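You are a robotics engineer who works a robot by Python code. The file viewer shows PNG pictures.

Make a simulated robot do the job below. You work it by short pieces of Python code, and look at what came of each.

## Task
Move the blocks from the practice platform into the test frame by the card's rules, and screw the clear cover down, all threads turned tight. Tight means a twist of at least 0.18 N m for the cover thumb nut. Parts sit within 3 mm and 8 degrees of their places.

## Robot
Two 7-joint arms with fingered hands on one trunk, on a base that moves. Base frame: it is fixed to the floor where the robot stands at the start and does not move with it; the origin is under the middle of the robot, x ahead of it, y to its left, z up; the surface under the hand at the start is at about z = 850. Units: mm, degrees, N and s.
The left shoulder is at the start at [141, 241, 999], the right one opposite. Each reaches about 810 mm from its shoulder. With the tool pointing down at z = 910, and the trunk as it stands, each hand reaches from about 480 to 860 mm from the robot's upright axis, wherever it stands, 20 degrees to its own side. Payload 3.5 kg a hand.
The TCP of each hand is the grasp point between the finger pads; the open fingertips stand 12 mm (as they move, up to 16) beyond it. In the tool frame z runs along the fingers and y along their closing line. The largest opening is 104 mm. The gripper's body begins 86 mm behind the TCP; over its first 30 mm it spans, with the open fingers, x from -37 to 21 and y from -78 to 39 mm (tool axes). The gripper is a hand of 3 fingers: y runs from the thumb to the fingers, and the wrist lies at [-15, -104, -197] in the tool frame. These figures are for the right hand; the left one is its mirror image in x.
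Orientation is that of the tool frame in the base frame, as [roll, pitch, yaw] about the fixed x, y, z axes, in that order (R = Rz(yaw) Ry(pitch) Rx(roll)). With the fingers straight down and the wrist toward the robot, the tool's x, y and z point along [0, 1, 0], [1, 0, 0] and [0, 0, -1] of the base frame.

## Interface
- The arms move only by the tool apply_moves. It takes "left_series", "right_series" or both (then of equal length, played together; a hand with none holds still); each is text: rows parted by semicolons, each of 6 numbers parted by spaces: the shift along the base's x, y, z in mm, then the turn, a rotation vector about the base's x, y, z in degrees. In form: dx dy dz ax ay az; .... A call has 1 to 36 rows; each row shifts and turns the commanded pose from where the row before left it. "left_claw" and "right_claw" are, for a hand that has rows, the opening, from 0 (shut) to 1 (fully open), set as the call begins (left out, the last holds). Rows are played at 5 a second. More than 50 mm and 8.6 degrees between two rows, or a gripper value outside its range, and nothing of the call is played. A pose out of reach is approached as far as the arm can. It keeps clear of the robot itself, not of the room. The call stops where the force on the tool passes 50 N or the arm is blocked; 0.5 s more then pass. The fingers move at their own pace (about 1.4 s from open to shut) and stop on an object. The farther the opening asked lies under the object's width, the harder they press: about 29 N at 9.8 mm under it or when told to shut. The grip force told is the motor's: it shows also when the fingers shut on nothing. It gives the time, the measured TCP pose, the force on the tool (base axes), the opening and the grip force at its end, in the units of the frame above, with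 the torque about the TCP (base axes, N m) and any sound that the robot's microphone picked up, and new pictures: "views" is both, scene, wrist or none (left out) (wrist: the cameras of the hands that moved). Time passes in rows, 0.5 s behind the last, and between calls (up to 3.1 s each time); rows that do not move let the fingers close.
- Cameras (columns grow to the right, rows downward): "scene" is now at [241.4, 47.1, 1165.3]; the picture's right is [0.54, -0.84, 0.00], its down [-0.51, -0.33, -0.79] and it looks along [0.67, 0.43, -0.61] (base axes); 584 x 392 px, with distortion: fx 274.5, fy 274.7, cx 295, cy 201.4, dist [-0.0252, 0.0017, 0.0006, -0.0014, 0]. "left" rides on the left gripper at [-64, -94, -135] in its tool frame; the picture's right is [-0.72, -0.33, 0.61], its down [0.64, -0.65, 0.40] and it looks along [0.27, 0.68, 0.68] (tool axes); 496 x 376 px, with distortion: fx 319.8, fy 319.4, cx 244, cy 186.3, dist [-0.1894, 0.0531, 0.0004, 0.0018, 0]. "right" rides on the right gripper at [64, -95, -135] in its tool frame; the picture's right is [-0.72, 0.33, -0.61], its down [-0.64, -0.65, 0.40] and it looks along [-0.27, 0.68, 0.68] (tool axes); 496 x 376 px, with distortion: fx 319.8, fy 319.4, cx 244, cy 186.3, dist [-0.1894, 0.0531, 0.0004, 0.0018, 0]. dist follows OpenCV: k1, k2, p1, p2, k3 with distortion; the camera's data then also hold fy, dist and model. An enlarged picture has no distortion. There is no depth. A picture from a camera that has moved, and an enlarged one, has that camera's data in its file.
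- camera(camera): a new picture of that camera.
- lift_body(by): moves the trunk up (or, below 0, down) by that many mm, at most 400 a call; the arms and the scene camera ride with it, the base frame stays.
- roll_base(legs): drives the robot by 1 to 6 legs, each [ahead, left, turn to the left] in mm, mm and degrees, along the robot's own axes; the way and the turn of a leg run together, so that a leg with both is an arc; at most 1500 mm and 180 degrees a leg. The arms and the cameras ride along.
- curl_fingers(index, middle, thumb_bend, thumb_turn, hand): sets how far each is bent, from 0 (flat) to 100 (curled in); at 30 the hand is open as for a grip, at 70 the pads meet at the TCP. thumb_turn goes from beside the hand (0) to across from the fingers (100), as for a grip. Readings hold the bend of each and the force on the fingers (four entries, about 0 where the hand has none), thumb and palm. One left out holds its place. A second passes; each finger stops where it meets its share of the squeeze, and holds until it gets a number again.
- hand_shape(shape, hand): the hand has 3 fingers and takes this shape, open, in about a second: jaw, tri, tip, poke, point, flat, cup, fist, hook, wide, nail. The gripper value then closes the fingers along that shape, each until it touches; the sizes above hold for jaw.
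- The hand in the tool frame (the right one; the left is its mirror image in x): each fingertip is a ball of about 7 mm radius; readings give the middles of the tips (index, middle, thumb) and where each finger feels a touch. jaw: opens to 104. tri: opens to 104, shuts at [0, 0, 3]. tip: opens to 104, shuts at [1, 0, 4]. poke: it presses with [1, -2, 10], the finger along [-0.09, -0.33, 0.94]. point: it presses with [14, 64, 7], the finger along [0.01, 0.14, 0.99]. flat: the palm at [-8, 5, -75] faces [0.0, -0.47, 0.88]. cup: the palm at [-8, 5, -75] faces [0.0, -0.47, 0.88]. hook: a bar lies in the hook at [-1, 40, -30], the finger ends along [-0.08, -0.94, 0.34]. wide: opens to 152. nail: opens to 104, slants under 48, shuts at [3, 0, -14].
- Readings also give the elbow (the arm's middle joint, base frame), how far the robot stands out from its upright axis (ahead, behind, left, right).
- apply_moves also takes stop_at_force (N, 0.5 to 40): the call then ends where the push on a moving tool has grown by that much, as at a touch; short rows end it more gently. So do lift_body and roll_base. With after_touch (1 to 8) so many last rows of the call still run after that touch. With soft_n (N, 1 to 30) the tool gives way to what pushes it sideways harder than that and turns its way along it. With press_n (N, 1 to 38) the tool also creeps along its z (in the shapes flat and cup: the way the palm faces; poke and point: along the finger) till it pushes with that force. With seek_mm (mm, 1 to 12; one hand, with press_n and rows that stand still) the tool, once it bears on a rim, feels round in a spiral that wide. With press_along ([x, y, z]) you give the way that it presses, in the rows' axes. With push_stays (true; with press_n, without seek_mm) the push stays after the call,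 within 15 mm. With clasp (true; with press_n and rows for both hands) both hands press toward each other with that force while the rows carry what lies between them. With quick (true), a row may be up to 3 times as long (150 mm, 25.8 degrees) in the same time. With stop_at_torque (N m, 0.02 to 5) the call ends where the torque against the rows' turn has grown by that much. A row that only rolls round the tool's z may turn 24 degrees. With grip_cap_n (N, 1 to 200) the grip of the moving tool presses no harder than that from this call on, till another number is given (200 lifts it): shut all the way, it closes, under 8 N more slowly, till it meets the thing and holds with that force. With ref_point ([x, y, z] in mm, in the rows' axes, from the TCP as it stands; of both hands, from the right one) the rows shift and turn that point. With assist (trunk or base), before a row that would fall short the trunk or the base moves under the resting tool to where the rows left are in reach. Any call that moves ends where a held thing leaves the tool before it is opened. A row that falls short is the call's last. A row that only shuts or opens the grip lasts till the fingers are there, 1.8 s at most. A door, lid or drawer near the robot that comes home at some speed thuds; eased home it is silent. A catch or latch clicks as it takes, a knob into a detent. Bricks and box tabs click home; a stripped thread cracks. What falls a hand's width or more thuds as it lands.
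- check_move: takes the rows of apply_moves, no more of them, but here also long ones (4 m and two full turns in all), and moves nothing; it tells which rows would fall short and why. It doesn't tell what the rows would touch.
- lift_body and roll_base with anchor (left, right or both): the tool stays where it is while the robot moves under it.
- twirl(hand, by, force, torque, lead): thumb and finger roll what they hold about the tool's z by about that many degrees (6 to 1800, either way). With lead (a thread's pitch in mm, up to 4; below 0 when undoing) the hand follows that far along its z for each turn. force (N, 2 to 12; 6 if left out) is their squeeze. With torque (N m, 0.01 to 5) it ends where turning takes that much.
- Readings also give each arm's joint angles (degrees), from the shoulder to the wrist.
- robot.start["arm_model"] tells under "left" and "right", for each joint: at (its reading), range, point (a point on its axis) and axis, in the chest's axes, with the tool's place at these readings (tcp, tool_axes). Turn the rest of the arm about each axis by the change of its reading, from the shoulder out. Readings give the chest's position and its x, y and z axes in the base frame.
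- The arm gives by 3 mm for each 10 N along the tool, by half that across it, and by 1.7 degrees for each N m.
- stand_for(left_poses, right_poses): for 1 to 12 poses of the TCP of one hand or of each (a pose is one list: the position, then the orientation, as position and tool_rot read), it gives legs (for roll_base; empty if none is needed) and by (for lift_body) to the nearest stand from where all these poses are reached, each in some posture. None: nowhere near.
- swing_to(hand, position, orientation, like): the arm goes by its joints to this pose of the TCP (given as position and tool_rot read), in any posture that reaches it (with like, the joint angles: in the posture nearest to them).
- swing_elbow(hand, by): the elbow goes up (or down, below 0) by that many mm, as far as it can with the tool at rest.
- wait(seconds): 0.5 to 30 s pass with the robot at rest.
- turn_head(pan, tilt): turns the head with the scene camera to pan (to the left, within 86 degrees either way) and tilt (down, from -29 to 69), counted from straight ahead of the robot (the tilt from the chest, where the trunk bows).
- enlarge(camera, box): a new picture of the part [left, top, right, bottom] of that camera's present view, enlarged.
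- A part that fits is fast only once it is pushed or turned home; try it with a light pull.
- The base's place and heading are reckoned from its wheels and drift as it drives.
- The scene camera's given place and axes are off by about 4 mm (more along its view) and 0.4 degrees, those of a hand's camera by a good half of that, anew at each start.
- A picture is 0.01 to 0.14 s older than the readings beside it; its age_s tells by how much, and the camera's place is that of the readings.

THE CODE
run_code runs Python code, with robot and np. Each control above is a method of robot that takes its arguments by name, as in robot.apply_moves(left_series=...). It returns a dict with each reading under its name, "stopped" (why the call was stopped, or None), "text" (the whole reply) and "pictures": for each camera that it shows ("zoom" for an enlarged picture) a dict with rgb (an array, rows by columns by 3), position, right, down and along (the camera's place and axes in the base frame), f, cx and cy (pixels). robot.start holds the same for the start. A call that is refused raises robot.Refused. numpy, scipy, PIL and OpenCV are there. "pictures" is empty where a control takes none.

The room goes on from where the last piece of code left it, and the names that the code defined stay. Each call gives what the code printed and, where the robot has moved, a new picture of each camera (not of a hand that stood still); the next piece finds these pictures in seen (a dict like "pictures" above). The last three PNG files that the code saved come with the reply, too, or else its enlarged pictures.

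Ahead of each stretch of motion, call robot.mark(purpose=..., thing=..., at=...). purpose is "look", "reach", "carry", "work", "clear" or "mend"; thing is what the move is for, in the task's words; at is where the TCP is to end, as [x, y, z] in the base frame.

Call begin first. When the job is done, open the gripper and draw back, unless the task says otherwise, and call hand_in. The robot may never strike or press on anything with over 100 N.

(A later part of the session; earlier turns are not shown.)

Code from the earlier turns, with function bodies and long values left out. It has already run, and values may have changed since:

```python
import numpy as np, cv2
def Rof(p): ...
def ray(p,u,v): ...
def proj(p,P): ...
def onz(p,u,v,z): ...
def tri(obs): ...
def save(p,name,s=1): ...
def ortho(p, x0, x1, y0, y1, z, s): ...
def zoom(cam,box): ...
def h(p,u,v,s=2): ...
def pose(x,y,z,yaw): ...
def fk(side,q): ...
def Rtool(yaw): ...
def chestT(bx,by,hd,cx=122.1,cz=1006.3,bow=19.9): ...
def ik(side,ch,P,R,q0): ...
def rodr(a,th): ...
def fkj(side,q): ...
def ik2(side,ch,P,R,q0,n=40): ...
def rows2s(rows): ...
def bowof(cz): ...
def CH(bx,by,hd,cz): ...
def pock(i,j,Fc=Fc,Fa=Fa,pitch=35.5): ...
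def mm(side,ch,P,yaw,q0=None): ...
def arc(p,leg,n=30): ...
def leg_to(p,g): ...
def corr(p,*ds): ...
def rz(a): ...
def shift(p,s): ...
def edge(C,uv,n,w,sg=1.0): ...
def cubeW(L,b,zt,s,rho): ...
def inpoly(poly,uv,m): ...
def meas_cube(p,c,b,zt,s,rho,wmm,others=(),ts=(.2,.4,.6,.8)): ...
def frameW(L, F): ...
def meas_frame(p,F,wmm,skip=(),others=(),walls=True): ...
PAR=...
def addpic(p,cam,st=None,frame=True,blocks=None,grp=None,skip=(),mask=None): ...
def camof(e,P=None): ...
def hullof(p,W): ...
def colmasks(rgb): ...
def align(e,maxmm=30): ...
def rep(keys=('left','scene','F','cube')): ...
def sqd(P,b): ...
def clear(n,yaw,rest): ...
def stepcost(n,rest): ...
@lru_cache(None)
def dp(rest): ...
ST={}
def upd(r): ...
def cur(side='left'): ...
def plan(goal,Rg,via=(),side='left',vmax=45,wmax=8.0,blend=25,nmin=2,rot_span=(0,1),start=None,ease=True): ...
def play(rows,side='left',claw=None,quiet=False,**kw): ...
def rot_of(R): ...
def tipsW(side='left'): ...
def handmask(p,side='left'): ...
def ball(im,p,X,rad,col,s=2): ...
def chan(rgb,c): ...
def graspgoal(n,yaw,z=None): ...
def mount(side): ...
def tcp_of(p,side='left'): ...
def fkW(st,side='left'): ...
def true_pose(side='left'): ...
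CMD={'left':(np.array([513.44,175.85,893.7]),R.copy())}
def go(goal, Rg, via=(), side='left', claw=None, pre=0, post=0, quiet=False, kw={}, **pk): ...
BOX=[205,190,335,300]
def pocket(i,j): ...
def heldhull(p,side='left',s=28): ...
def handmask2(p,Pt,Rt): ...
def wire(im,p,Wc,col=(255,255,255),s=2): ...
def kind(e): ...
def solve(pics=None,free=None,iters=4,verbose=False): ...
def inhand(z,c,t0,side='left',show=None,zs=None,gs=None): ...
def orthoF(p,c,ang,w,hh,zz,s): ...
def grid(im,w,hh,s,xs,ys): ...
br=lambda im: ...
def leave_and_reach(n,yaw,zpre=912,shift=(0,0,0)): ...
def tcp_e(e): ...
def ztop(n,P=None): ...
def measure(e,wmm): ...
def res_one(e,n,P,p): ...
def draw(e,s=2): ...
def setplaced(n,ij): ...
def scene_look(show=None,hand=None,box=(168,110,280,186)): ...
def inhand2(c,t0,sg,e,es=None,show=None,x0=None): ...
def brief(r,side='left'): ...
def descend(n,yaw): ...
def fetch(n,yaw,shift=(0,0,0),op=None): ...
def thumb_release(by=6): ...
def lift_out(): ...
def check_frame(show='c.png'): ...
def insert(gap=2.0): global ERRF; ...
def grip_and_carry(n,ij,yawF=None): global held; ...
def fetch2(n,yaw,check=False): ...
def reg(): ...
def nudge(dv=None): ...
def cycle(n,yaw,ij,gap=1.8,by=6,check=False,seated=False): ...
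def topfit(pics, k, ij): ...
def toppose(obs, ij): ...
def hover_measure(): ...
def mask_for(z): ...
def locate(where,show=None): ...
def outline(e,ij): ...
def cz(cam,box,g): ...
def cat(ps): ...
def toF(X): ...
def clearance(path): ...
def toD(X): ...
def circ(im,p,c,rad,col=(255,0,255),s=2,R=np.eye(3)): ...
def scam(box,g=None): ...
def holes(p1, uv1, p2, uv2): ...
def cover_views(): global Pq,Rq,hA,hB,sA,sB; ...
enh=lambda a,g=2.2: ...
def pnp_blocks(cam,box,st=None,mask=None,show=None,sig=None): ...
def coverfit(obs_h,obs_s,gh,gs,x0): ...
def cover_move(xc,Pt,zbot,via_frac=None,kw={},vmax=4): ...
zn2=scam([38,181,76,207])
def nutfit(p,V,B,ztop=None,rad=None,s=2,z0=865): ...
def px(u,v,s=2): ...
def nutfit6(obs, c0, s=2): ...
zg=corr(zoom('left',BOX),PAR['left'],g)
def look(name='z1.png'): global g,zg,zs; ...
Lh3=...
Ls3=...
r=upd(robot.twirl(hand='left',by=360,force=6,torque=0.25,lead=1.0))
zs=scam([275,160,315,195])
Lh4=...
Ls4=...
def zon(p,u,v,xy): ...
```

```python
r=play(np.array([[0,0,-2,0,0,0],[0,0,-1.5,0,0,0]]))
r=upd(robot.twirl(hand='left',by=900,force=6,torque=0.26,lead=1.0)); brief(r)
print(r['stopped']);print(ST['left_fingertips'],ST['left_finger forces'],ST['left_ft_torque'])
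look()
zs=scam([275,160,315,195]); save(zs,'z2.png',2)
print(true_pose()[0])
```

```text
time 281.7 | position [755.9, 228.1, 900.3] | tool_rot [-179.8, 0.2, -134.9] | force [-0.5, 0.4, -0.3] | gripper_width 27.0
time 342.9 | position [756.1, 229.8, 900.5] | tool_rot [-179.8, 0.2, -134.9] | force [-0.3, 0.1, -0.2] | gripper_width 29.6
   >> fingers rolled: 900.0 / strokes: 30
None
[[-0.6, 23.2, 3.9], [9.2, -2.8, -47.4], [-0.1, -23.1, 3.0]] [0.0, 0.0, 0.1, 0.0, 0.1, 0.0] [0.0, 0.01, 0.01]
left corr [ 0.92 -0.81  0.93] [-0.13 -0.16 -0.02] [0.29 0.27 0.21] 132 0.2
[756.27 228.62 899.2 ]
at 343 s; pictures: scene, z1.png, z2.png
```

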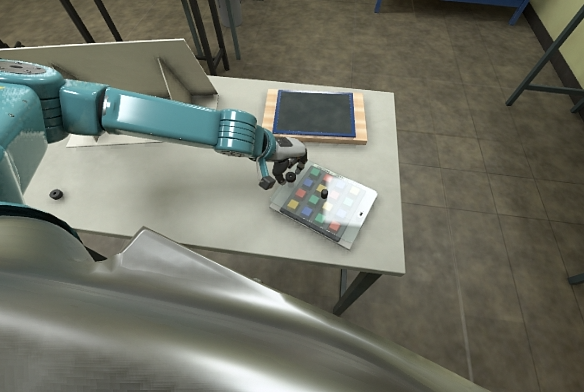

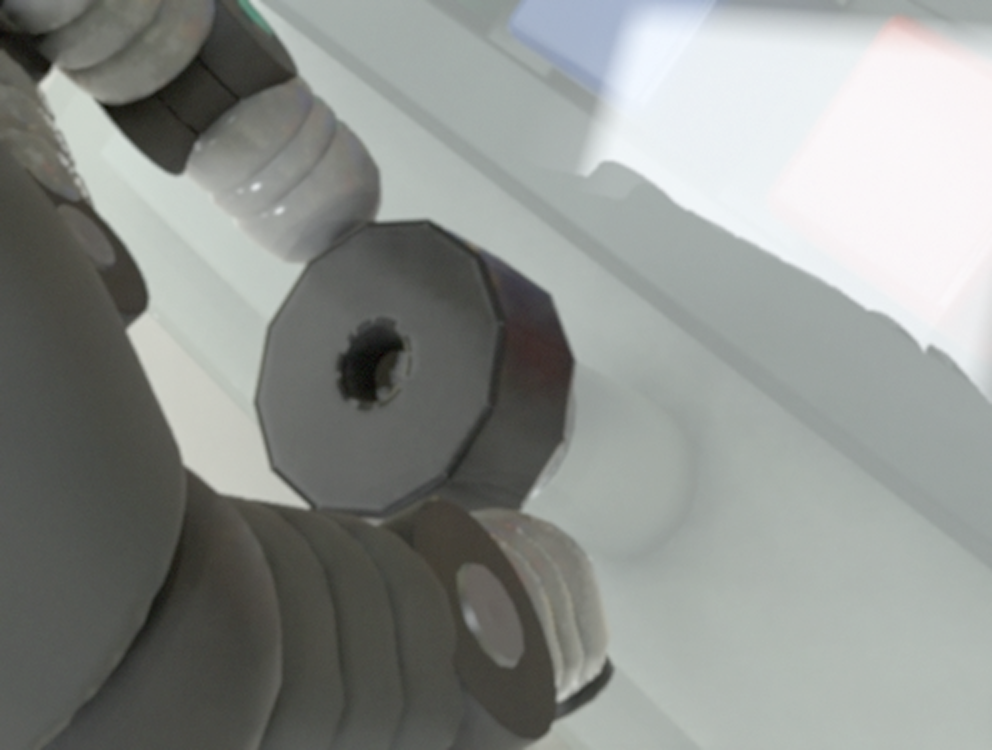

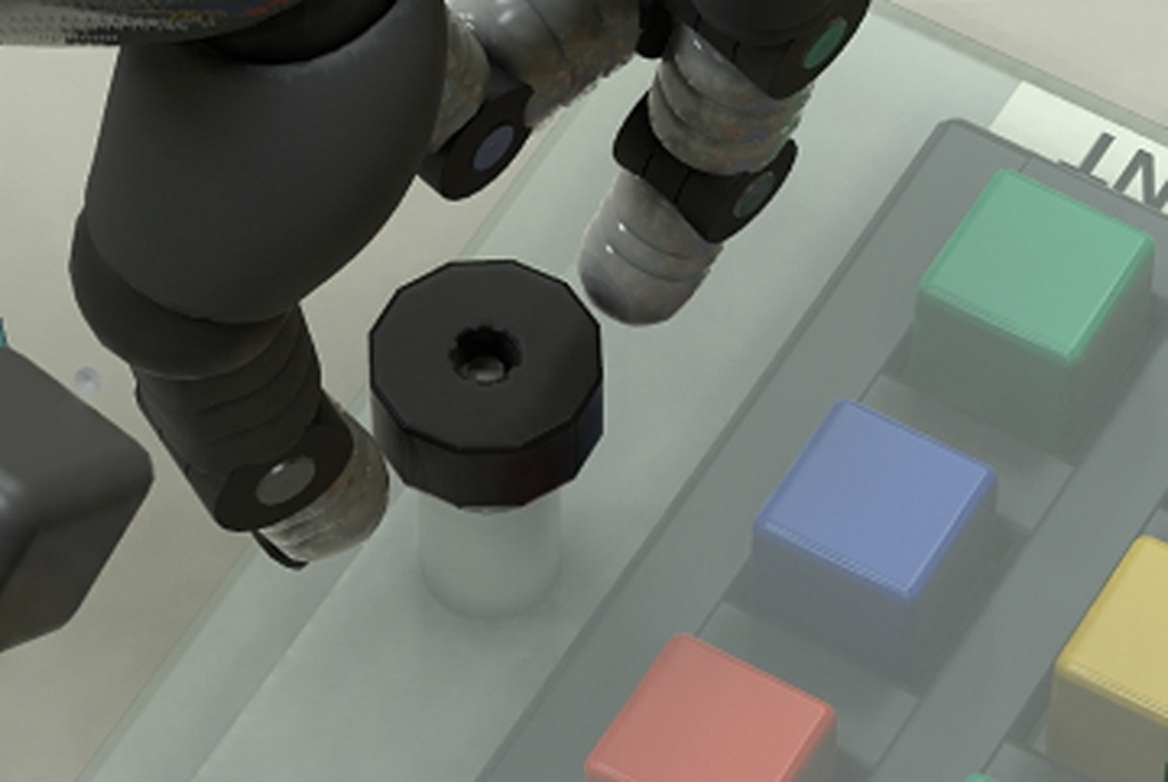

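```python
print(zon(zg,375,363,[755.9,227.85]),zon(zs,485,354,[755.7,227.85]), tcp_of(zg,'left')[0] if False else '')
r=play(np.array([[0,0,-1.5,0,0,0]]))
r=upd(robot.twirl(hand='left',by=900,force=6,torque=0.26,lead=1.0)); brief(r)
print(r['stopped']);print(ST['left_fingertips'],ST['left_finger forces'],ST['left_ft_torque'])
look()
zs=scam([275,160,315,195]); save(zs,'z2.png',2)
print(true_pose()[0])
```

```text
(np.float64(900.1), np.float64(0.9)) (np.float64(899.6), np.float64(1.2)) 
time 343.6 | position [754.3, 229.2, 900.3] | tool_rot [-179.8, 0.2, -134.9] | force [0.2, 0.3, -0.3] | gripper_width 29.9
time 388.4 | position [756.0, 235.8, 898.2] | tool_rot [179.9, 0.5, -50.0] | force [0.1, -0.5, 0.3] | gripper_width 25.4
   >> fingers rolled: 188.0 / strokes: 6 / stopped: the twist at the wrist rose to the torque asked for
the twist at the wrist rose to the torque asked for
[[-1.7, 21.4, 4.1], [9.0, -3.2, -57.8], [-2.2, -16.3, 2.6]] [1.6, 0.0, 0.1, 0.0, 1.0, 0.1] [0.0, -0.01, 0.01]
left corr [ 0.01  1.05 -0.21] [ 0.    0.03 -0.02] [0.32 0.3  0.38] 50 0.14
[756.01 234.03 898.41]
at 388 s; pictures: scene, left, z1.png, z2.png
```

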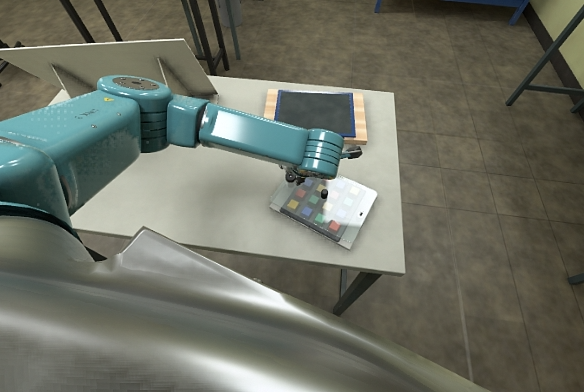

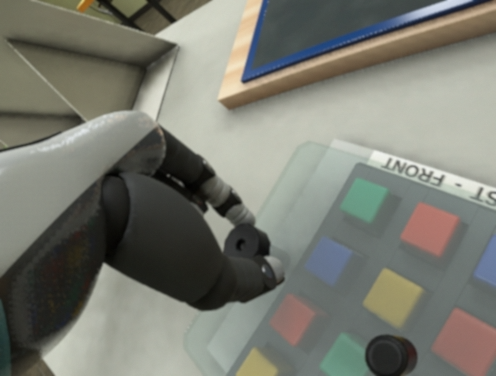

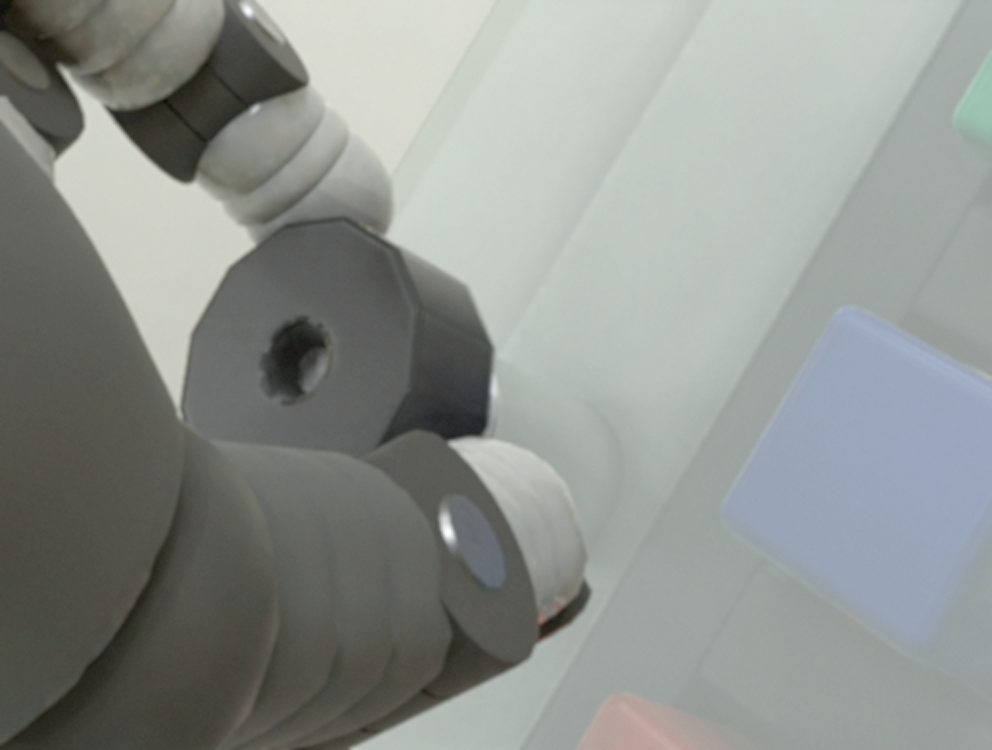

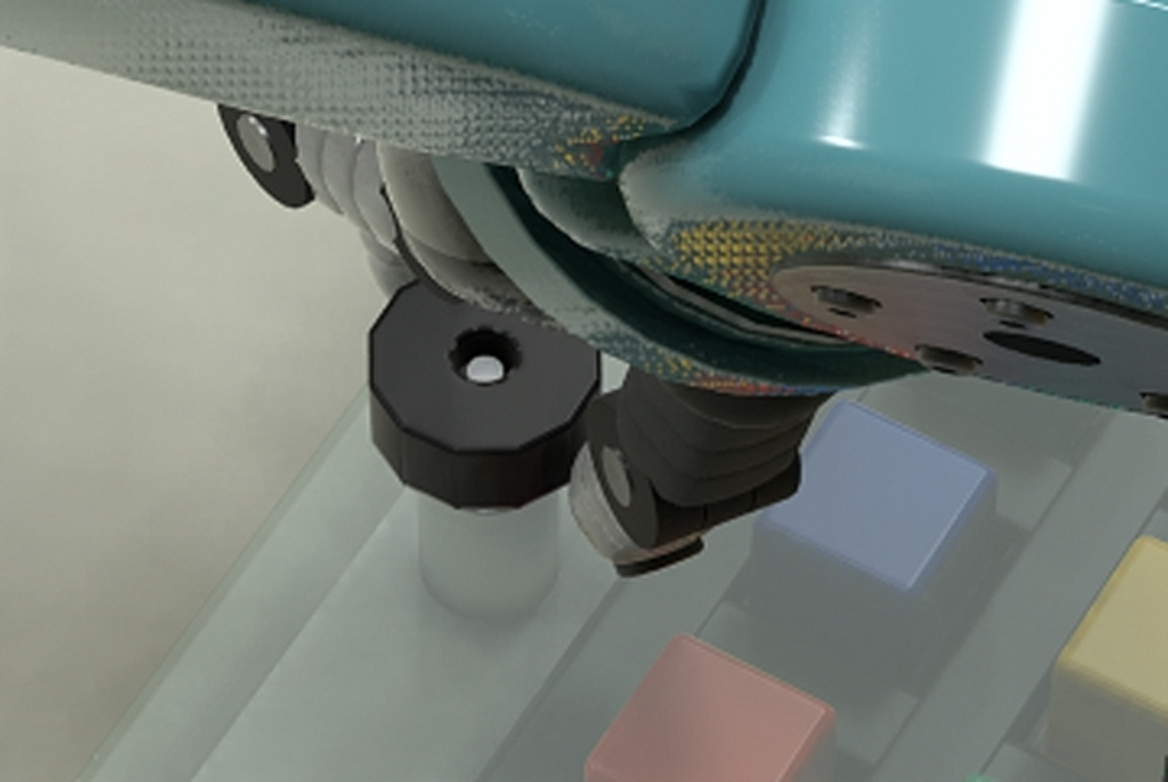

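```python
print(r['text'])
Pt,Rt=true_pose()
z0=corr(zoom('left',BOX),PAR['left'])
Lh5=[(346,217,0),(399,247,0),(420,313,0),(410,395,0),(181,403,0),(191,333,0),(229,267,0),(287,223,0),(465,286,1),(494,350,1),(487,430,1)]
x,e_=nutfit6([(z0,Lh5)],[756,228,899.5]);print(x,e_,Rt.T@(x[:3]-Pt))
for zz in (898.5,899,899.5,900): 
    N=onz(z0,*px(297,360),zz);print(N,Rt.T@(N-Pt))
print(zon(zg,297,360,[755.9,227.85]))
Ls5=[(369,338,0),(371,389,0),(399,432,0),(455,453,0),(515,451,0),(570,424,0),(601,380,0),(393,295,0),(402,480,1),(457,507,1),(518,506,1)]
print(nutfit6([(zs,Ls5)],[756,228,899.5]))
```

```text
time: 388.4
left_position: [756.0, 235.8, 898.2]
left_tool_rot: [179.9, 0.5, -50.0]
left_force: [0.1, -0.5, 0.3]
left_mean force: [-0.81, 0.66, 0.91]
left_ft_torque: [0.0, -0.01, 0.01]
left_gripper_width: 25.4
left_finger_force: 0.0
left_shape: tip
left_bend: [59.0, 100.0, 63.0, 100.0]
left_finger forces: [1.6, 0.0, 0.1, 0.0, 1.0, 0.1]
left_fingertips: [[-1.7, 21.4, 4.1], [9.0, -3.2, -57.8], [-2.2, -16.3, 2.6]]
left_touch: [[0.3, 14.5, 4.0], -, [-4.5, -20.7, 11.8]]
left_joint angles: [63.8, 29.8, -92.5, 101.2, 34.1, -104.7, 133.9]
left_elbow: [848.7, 17.6, 1163.7]
right_position: [979.2, 753.6, 1487.1]
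right_tool_rot: [179.9, -0.4, -109.7]
right_force: [-0.1, -0.1, -0.4]
right_mean force: [-0.02, 0.14, 0.08]
right_ft_torque: [-0.01, 0.0, 0.01]
right_gripper_width: 104.0
right_finger_force: 0.1
right_shape: jaw
right_bend: [30.0, 30.0, 30.0, 97.0]
right_finger forces: [0.0, 0.1, 0.0, 0.0, 0.0, 0.0]
right_fingertips: [[5.9, 58.1, 2.6], [-11.6, 59.4, 4.9], [-0.1, -58.7, 1.9]]
right_joint angles: [136.5, 53.8, -69.3, 78.9, 88.8, -115.4, 25.8]
right_elbow: [1221.8, 772.7, 1445.4]
trunk travel left (down, up): [-397.0, 357.0]
robot x, y, heading: [1238.0, 268.9, 160.4]
stands out: [482.0, 240.0, 425.0, 536.0]
chest position: [1216.2, 276.7, 1302.5]
chest axes: [[-0.9401, 0.335, -0.0632], [-0.3357, -0.942, -0.0001], [-0.0595, 0.0211, 0.998]]
head pan, tilt: [25.0, 60.0]
stops so far: 1
fingers rolled: 188.0
strokes: 6
stopped: the twist at the wrist rose to the torque asked for
[755.86 225.87 899.63  -0.19   0.3   20.74   0.     0.  ] 0.71 [ 6.15  5.36 -1.26]
[755.5  224.94 898.5 ] [ 6.63  6.23 -0.14]
[755.62 225.38 899.  ] [ 6.37  5.85 -0.64]
[755.74 225.82 899.5 ] [ 6.11  5.48 -1.13]
[755.86 226.26 900.  ] [ 5.84  5.1  -1.63]
(np.float64(900.2), np.float64(0.4))
(array([745.81, 226.51, 884.87,  -0.41,   0.96,  -6.94,   0.  ,   0.  ]), 0.93)
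at 388 s; pictures: 564_zoom.png
```

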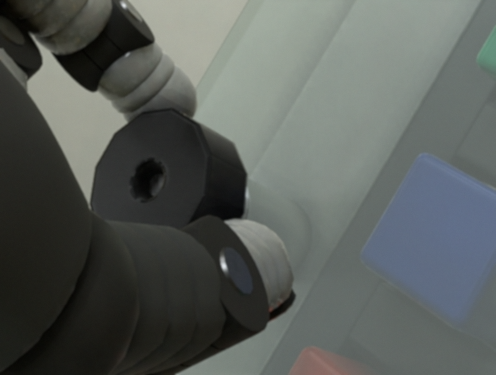

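```python
robot.mark(purpose='work',thing='first thumb nut',at=[756,228,900])
d=np.array([755.8,225.85,0])-np.array([Pt[0],Pt[1],0]); print(d)
d=d+Rt@np.array([0.3,0.8,0]); d[2]=0
rows=np.array([[*(d*0.15)[:2],1.6,0,0,-0.7],[*(d*0.45)[:2],0.4,0,0,-1.8],[*(d*0.4)[:2],0,0,0,-1.8],[0]*6])
r=play(rows,claw=0.33)
print(ST['left_fingertips'],ST['left_finger forces'])
z0=corr(zoom('left',BOX),PAR['left']);save(np.clip((z0['rgb']/255.)**0.6*255,0,255).astype(np.uint8),'z1.png',2)
Pt,Rt=true_pose();print(Pt)
```

```text
[-0.21 -8.18  0.  ]
time 389.5 | position [755.7, 227.6, 899.7] | tool_rot [180.0, 0.5, -54.3] | force [-0.2, -0.1, -1.0] | gripper_width 35.3
[[0.3, 23.2, 3.6], [8.8, -4.5, -47.7], [-0.8, -25.2, 3.3]] [0.1, 0.0, 0.1, 0.0, 0.1, 0.0]
[757.2  225.51 900.73]
at 390 s; pictures: scene, left, z1.png
```

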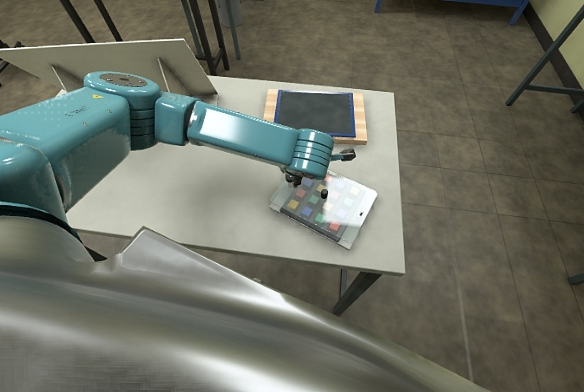

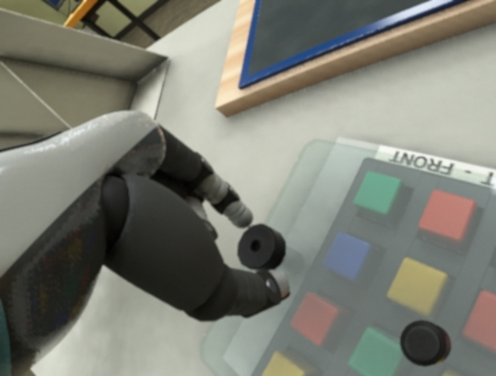

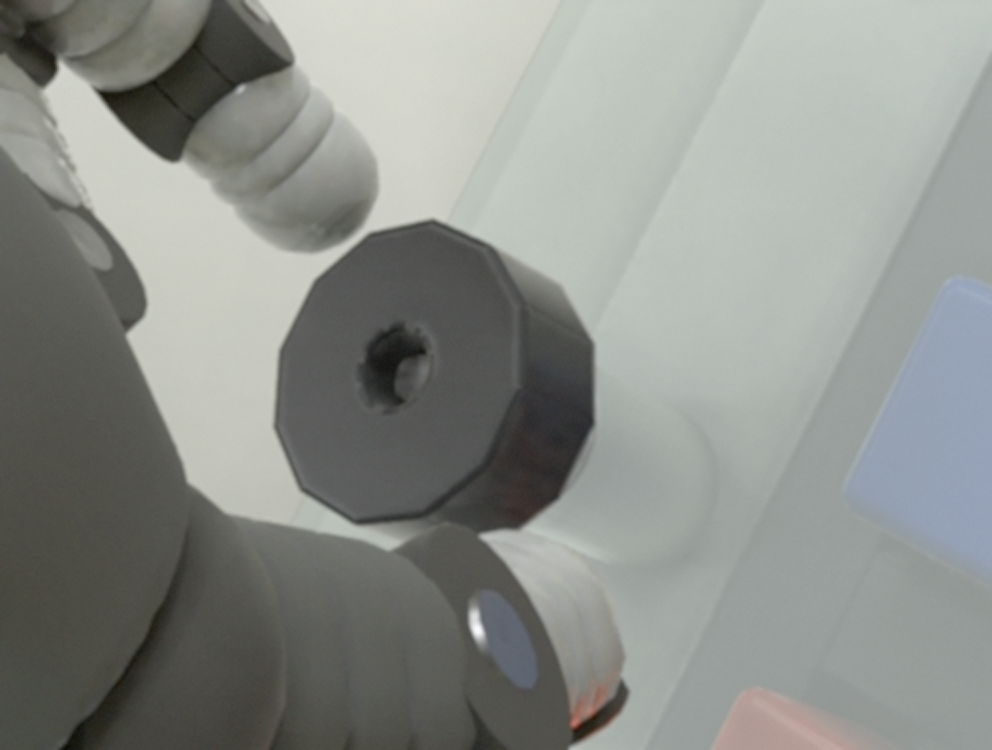

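```python
Lh6=[(434,218,0),(495,248,0),(525,312,0),(522,393,0),(485,473,0),(423,519,0),(355,523,0),(299,488,0),(273,425,0),(281,349,0),(314,281,0),(369,233,0),(595,346,1),(595,424,1),(560,499,1)]
x,e_=nutfit6([(z0,Lh6)],[756,226,900]);nt=Rt.T@(x[:3]-Pt);print(x,e_,nt)
ang0=x[5]
d=Rt@np.array([nt[0]+0.25,nt[1]+1.0,0]);d[2]=0;print(d)
assert np.linalg.norm(d)<3
r=play(np.array([[*d[:2],0,0,0,0],[0]*6,[0]*6]),claw=0,grip_cap_n=26)
print(ST['left_fingertips'],ST['left_finger forces'],ST['left_touch'],ST['left_ft_torque'])
r=play(np.array([[0,0,0,0,0,-1.5]]*24),stop_at_torque=0.26)
print(ST['left_fingertips'],ST['left_finger forces'],ST['left_touch'],ST['left_ft_torque'])
z0=corr(zoom('left',BOX),PAR['left']);save(np.clip((z0['rgb']/255.)**0.6*255,0,255).astype(np.uint8),'z1.png',2)
Pt,Rt=true_pose();print(Pt)
```

```text
[756.71 226.24 899.56  -0.59   1.53  20.5    0.     0.  ] 0.7 [-0.87 -0.03  1.18]
[-1.15 -0.06  0.  ]
time 390.6 | position [753.5, 227.9, 899.6] | tool_rot [180.0, 0.5, -54.3] | force [0.7, -1.5, 0.3] | gripper_width 21.1
[[0.2, 15.0, 4.3], [9.5, -4.4, -47.1], [-0.4, -21.9, 3.3]] [0.7, 0.2, 0.0, 0.1, 0.4, 0.0] [[0.0, 9.3, 3.8], None, [-1.4, -15.1, 2.3]] [0.03, -0.02, 0.02]
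time 396.2 | position [753.6, 228.1, 899.5] | tool_rot [180.0, 0.4, -76.4] | force [1.2, 0.6, 0.2] | gripper_width 15.4
   >> stopped in row 16 (left hand): the torque grew by the amount asked; the commanded pose is now the measured one
[[-1.7, 12.5, 4.6], [7.6, -1.7, -59.8], [-0.5, -18.8, 3.0]] [26.1, 0.0, 0.1, 0.1, 27.4, 0.0] [[-1.2, 10.1, 3.9], None, [-0.3, -14.1, 2.9]] [-0.03, 0.0, 0.25]
[754.4  227.36 901.21]
at 396 s; pictures: scene, left, z1.png
```

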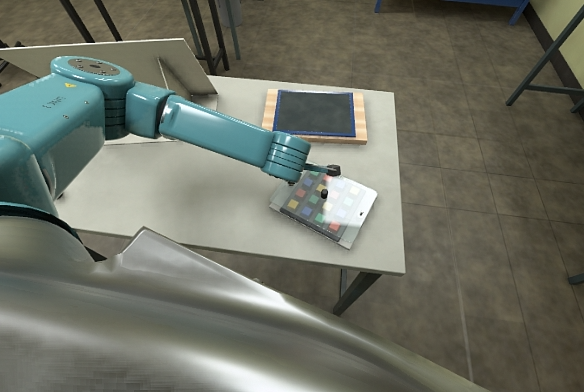

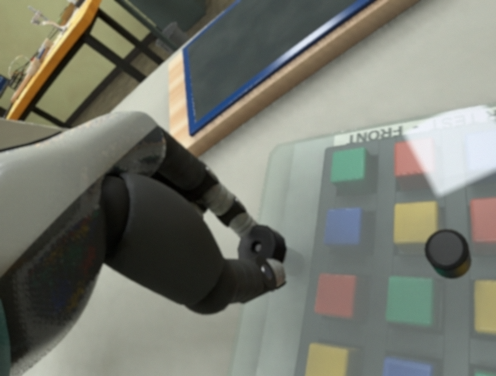

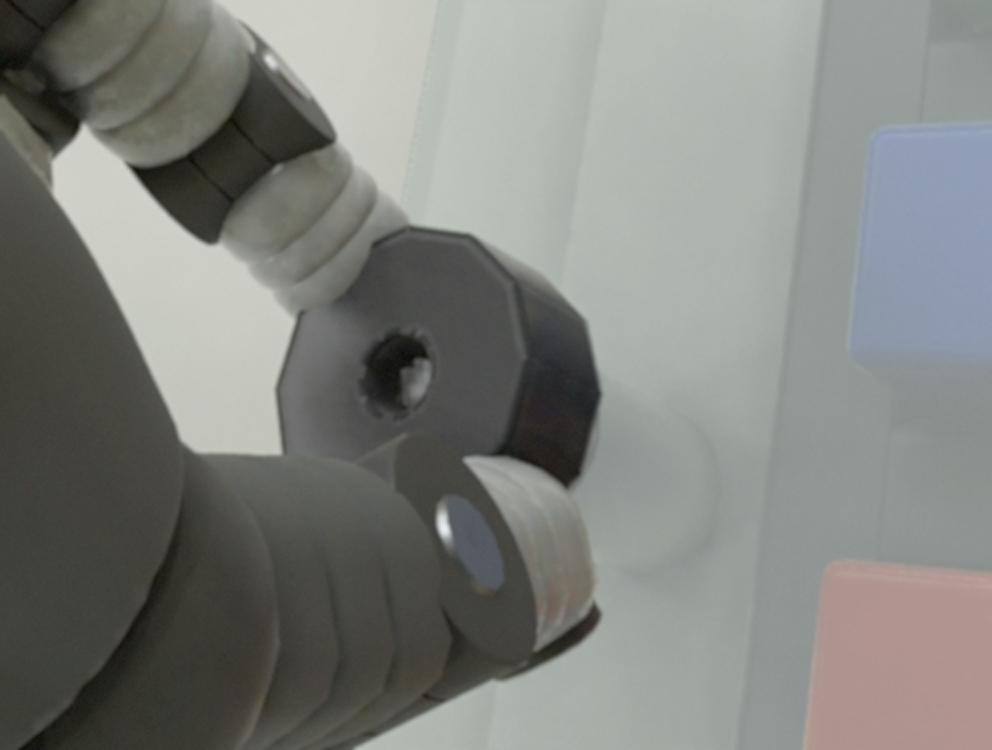

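```python
Lh7=[(409,226,0),(471,234,0),(516,282,0),(528,358,0),(276,386,0),(299,313,0),(586,322,1),(601,396,1),(579,475,1)]
x,e_=nutfit6([(z0,Lh7)],[756,227,900]);nt=Rt.T@(x[:3]-Pt);print(x,e_,nt,ang0)
print(ST['left_joint angles'])
Ls=[(358,426,0),(379,358,0),(442,298,0),(527,255,0),(605,244,0),(669,267,0),(693,318,0),(672,387,0),(608,449,0),(525,491,0),(443,503,0),(379,480,0),(789,384,1),(768,451,1),(707,514,1),(621,560,1),(541,570,1)]
N2=onz(zn2,*px(524,372),864);print('nut2',N2, nutfit6([(zn2,Ls)],N2), nutfit(zn2,[l[:2] for l in Ls[:12]],{6:(789,384),7:(768,451)},ztop=864))
q=np.array(ST['left_joint angles'])
for yw in range(130,290,10):
    m,qq,ps=mm('left',CH(1238,269,160.4,1304.5),np.array([N2[0],N2[1],864]),yw,q0=q); print(yw,round(float(m),1),qq.round(0),np.array(ps)[3].round(0),np.array(ps)[5].round(0))
```

```text
[754.69 228.37 900.25   0.39  -0.53  11.63   0.     0.  ] 0.25 [-0.9  -0.51  0.96] 20.498625887681413
[67.6, 39.7, -99.6, 111.7, 26.4, -89.1, 116.2]
nut2 [ 836.92 -360.69  864.  ] (array([ 838.01, -358.33,  866.11,    0.4 ,   -0.12,   -0.51,    0.  ,
          0.  ]), 0.65) (array([ 836.89, -360.64,  864.  ,   12.99,   29.56,   10.94]), 0.61)
130 -1.0 [  31.   73. -143.   22.   60.   80.   44.] [1025. -193. 1160.] [ 909. -428. 1061.]
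140 -1.0 [  20.   73. -117.   17.   48.   74.   55.] [1015. -194. 1166.] [ 911. -432. 1063.]
150 -1.0 [ 159.  120. -147.   30.  -68.   68.   84.] [1060. -209. 1169.] [ 920. -427. 1063.]
160 4.6 [ 147.  123. -142.   44.  -66.   57.   98.] [1098. -214. 1169.] [ 930. -411. 1061.]
170 -1.0 [ 132.  121. -147.   54.  -52.   41.  107.] [1116. -227. 1198.] [ 937. -394. 1063.]
180 -1.0 [ 117.  115. -147.   63.  -32.   25.  110.] [1112. -239. 1237.] [ 931. -379. 1076.]
190 -1.0 [ 105.  111. -147.   69.  -15.   13.  109.] [1102. -243. 1262.] [ 932. -358. 1072.]
200 -1.0 [  97.  108. -147.   75.  -10.    2.  116.] [1094. -244. 1275.] [ 939. -339. 1062.]
210 5.8 [  84.  104. -141.   79.  -13.   -7.  134.] [1074. -243. 1291.] [ 935. -322. 1061.]
220 24.2 [  58.  100. -123.   82.   -7.  -15.  145.] [1045. -237. 1306.] [ 927. -305. 1061.]
230 32.4 [  44.   98. -110.   84.   10.  -22.  140.] [1033. -234. 1309.] [ 916. -290. 1061.]
240 37.2 [  40.   97. -103.   85.   24.  -28.  135.] [1026. -232. 1308.] [ 902. -278. 1061.]
250 39.5 [ 38.  96. -99.  85.  35. -35. 132.] [1021. -231. 1304.] [ 887. -268. 1061.]
260 40.0 [ 39.  95. -97.  84.  45. -41. 132.] [1016. -229. 1298.] [ 870. -260. 1061.]
270 39.4 [ 39.  93. -94.  82.  52. -47. 133.] [1010. -226. 1291.] [ 852. -256. 1061.]
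280 38.1 [ 40.  91. -92.  78.  60. -53. 134.] [1003. -223. 1282.] [ 834. -255. 1061.]
at 396 s; pictures: none, as the robot has not moved
```

```python
robot.mark(purpose='clear',thing='first thumb nut',at=[756,228,945])
r=play(np.zeros((2,6)),claw=0.38)
print(ST['left_fingertips'],ST['left_finger forces'],ST['left_ft_torque'])
z0=corr(zoom('left',BOX),PAR['left']);save(np.clip((z0['rgb']/255.)**0.6*255,0,255).astype(np.uint8),'z1.png',2)
Pc,Rc=cur('left');Pt,Rt=true_pose();CMD['left']=((Pc+Pt)/2+[0,0,-1],Rc);P0=CMD['left'][0]
goal=np.array([837,-360.5,898.]);Rg=Rtool(224.6);via=[P0+[0,0,60],(800,-60,975),goal+[-3,15,45]]
rows=plan(goal,Rg,via=via,start=CMD['left'],blend=40,vmax=45,rot_span=(0.25,0.95))
print(len(rows)); print(robot.check_move(left_series=rows2s(rows))['text'])
```

```text
time 397.8 | position [753.5, 228.0, 899.4] | tool_rot [-179.8, 0.4, -77.0] | force [0.9, -0.2, 0.1] | gripper_width 38.2
[[0.0, 25.9, 4.2], [8.5, -3.7, -48.3], [0.3, -27.8, 3.1]] [0.1, 0.1, 0.0, 0.0, 0.1, 0.1] [-0.01, 0.03, 0.02]
17
every row is in reach
left fingertips at the last pose, as now bent (base frame): [[818.0, -379.0, 895.0], [846.0, -364.0, 947.0], [856.0, -341.0, 896.0]]
at 398 s; pictures: scene, left, z1.png
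```

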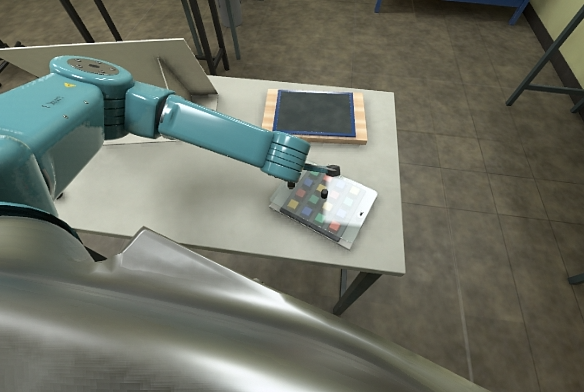

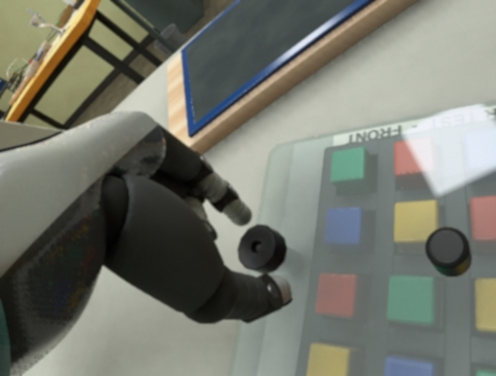

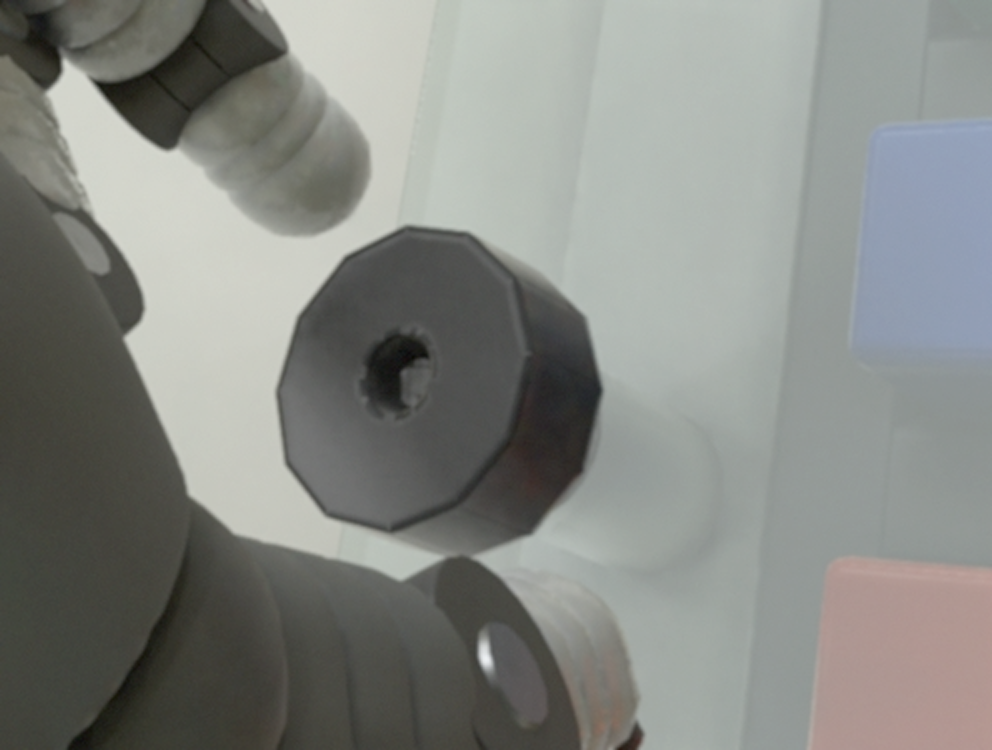

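```python
robot.mark(purpose='reach',thing='second thumb nut',at=[837,-360.5,898])
r=go(goal,Rg,via=via,blend=40,vmax=45,rot_span=(0.25,0.95))
print(ST['left_fingertips'],ST['left_joint angles'])
z0=corr(zoom('left',[235,210,335,300]),PAR['left']);save(np.clip((z0['rgb']/255.)**0.55*255,0,255).astype(np.uint8),'z1.png',2)
Pt,Rt=true_pose();print(Pt)
zs=scam([262,152,392,255]); save(zs,'z2.png',2)
```

```text
time 401.5 | position [836.4, -361.7, 900.9] | tool_rot [-180.0, 0.1, -45.3] | force [0.3, -0.4, 0.2] | gripper_width 38.3
[[0.0, 26.3, 4.1], [8.5, -3.7, -48.3], [0.3, -27.8, 3.1]] [69.6, 108.5, -121.4, 89.1, 27.1, -21.1, 105.5]
[ 837.61 -363.12  899.9 ]
at 402 s; pictures: scene, left, z1.png, z2.png
```

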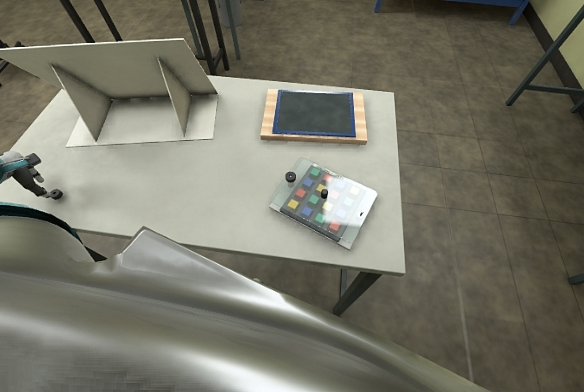

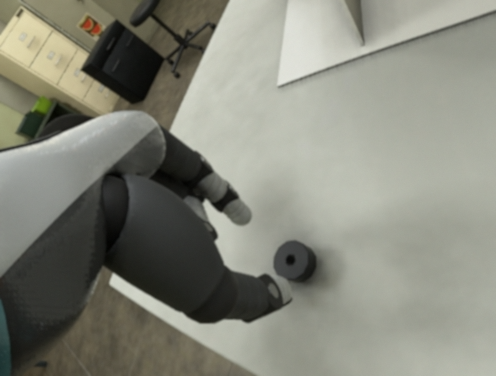

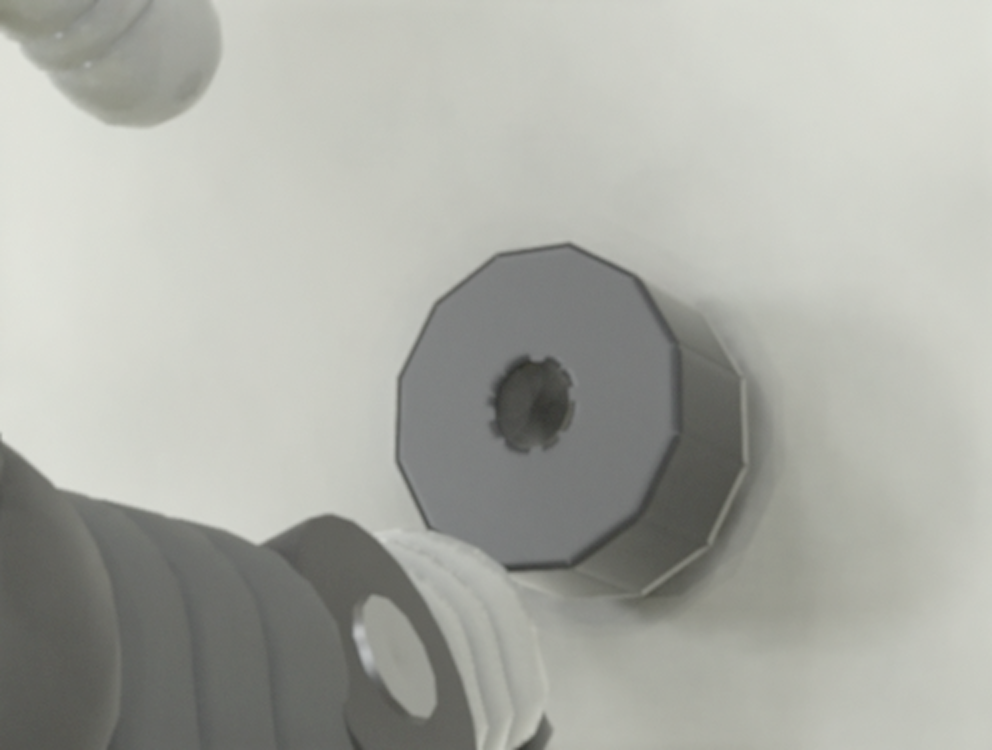

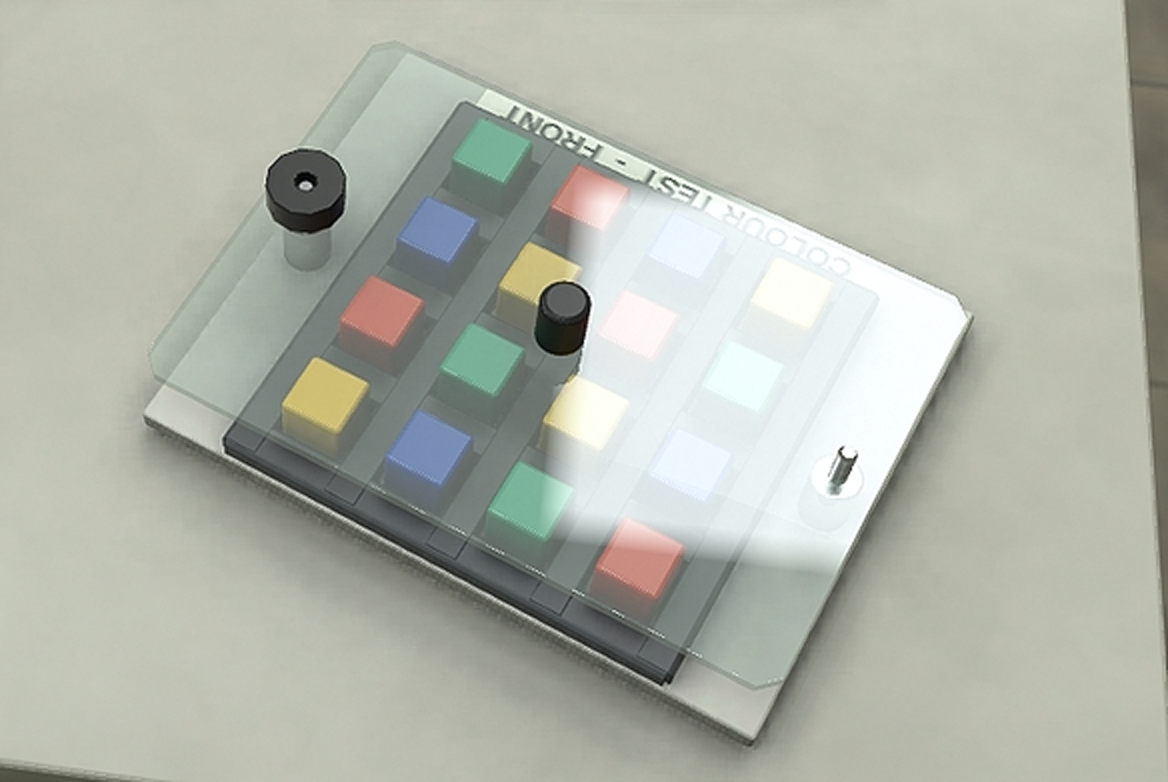

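```python
V=[(570,242),(639,276),(680,345),(681,435),(642,517),(573,568),None,None,(396,461),(398,379),(436,302),(498,254)]
B={2:(746,380),3:(747,466),4:(711,546),5:(643,596)}
x,e_=nutfit(z0,V,B,rad=13);print(x,e_)
x2,e_=nutfit(z0,V,B,ztop=864.2);print(x2,e_)
N=(x[:3]+x2[:3])/2; print(N-Pt)
d=N-Pt+Rt@np.array([0.2,0.9,0]); d[2]=N[2]-0.9-Pt[2]; print(d)
assert np.linalg.norm(d[:2])<8
robot.mark(purpose='reach',thing='second thumb nut',at=[float(N[0]),float(N[1]),863])
P0=CMD['left'][0]; goal=P0+d
r=go(goal,CMD['left'][1],via=[goal+[0,0,20]],vmax=13,blend=10)
print(ST['left_fingertips'],ST['left_finger forces'])
z0=corr(zoom('left',BOX),PAR['left']);save(np.clip((z0['rgb']/255.)**0.55*255,0,255).astype(np.uint8),'z1.png',2)
Pt,Rt=true_pose();print(Pt)
```

```text
[ 836.32 -360.9   864.08   13.     29.65   10.82] 0.36
[ 836.33 -360.82  864.2    12.99   29.65   10.81] 0.36
[ -1.29   2.26 -35.76]
[ -1.79   1.48 -36.66]
time 403.0 | position [834.8, -360.5, 862.2] | tool_rot [179.9, 0.1, -45.3] | force [-0.1, -0.5, 0.9] | gripper_width 38.3
[[0.0, 26.3, 4.1], [8.5, -3.7, -48.3], [0.3, -27.8, 3.1]] [0.4, 0.1, 0.1, 0.0, 0.3, 0.1]
[ 835.57 -361.47  862.17]
at 403 s; pictures: scene, left, z1.png
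```

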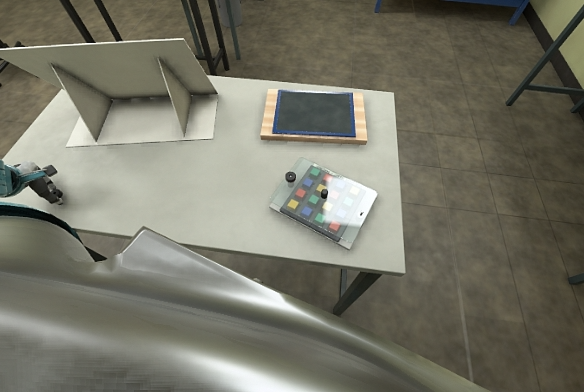

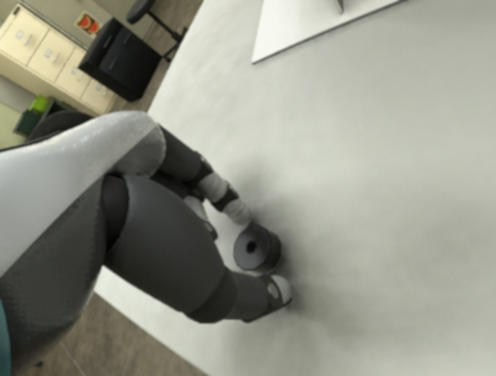

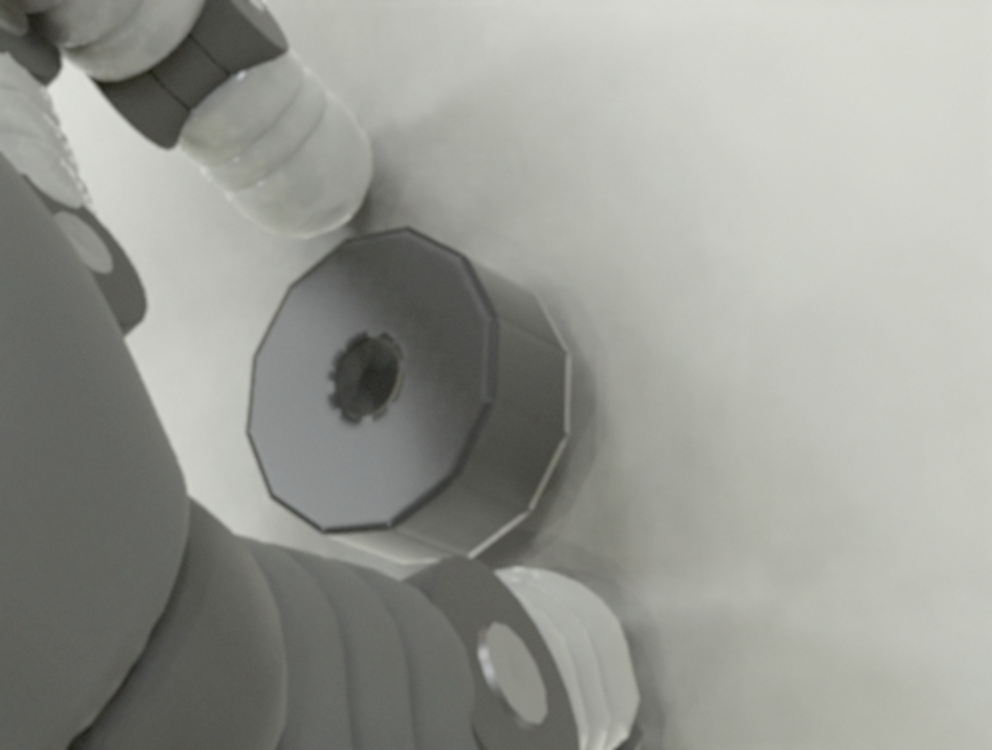

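```python
V=[(408,226),(468,256),(499,319),(495,402),(457,479),(394,529),(324,533),(271,497),(246,431),(253,355),(288,286),(344,239)]
B={2:(570,351),3:(570,434),4:(533,511),5:(472,558)}
x,e_=nutfit(z0,V,B,rad=13);nt=Rt.T@(x[:3]-Pt);print(x,e_,nt)
d=Rt@np.array([nt[0]+0.2,nt[1]+1.0,0]);d[2]=0.8;print(d); assert np.linalg.norm(d)<3
r=play(np.array([[*d,0,0,0],[0]*6,[0]*6,[0]*6]),claw=0,grip_cap_n=10)
CMD['left']=(CMD['left'][0]+d,CMD['left'][1])
print(ST['left_fingertips'],ST['left_finger forces'],ST.get('left_touch'))
ok=17<ST['left_gripper_width']<26 and min(ST['left_finger forces'][0],ST['left_finger forces'][4])>4
if ok:
    P0=CMD['left'][0]; goal=np.array([836.0,397.9,933.]);Rg=Rtool(140);via=[P0+[0,4,75],(810,-60,975),(820,250,970),goal+[0,-14,22]]
    rows=plan(goal,Rg,via=via,start=CMD['left'],blend=40,vmax=45,rot_span=(0.08,0.92))
    t=robot.check_move(left_series=rows2s(rows))['text'];print(len(rows),t)
    if 'every row is in reach' in t:
        robot.mark(purpose='carry',thing='second thumb nut',at=[836.4,397.7,933])
        r=go(goal,Rg,via=via,blend=40,vmax=45,rot_span=(0.08,0.92))
        print(ST['left_fingertips'],ST['left_finger forces'],ST.get('left_touch'),ST.get("left joints allow a turn about the tool's z of"),ST['left_joint angles'])
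zg=corr(zoom('left',BOX),PAR['left']); save(np.clip((zg['rgb']/255.)**0.55*255,0,255).astype(np.uint8),'z1.png',2)
Pt,Rt=true_pose();print(Pt)
zs=scam([335,185,390,235]); save(zs,'z2.png',2)
```

```text
[ 836.47 -360.81  864.16   13.     29.55   10.81] 0.76 [ 0.17 -1.1  -2.  ]
[ 0.33 -0.19  0.8 ]
time 404.3 | position [834.0, -361.4, 864.6] | tool_rot [179.9, 0.1, -45.3] | force [-0.4, 0.4, 0.3] | gripper_width 19.9
[[-0.2, 15.8, 4.5], [9.7, -4.3, -50.8], [-0.1, -18.5, 2.3]] [8.4, 0.1, 0.0, 0.0, 8.3, 0.1] [[-2.3, 13.9, 3.8], None, [-1.5, -12.8, 3.2]]
21 every row is in reach
left fingertips at the last pose, as now bent (base frame): [[822.0, 409.0, 930.0], [833.0, 389.0, 984.0], [849.0, 387.0, 931.0]]
time 409.0 | position [833.9, 397.9, 933.2] | tool_rot [179.8, 0.4, -130.2] | force [-0.3, -0.6, 0.6] | gripper_width 18.1
[[-0.7, 15.6, 4.1], [8.5, -1.6, -57.9], [-0.6, -18.4, 2.8]] [5.5, 0.0, 0.0, 0.0, 5.3, 0.0] [[-2.2, 11.3, 4.0], None, [-3.4, -13.4, 2.6]] [50.0, -120.0] [67.5, 24.8, -94.9, 110.9, 26.0, -71.9, 75.9]
[836.59 397.32 934.18]
at 409 s; pictures: scene, left, z1.png, z2.png
```

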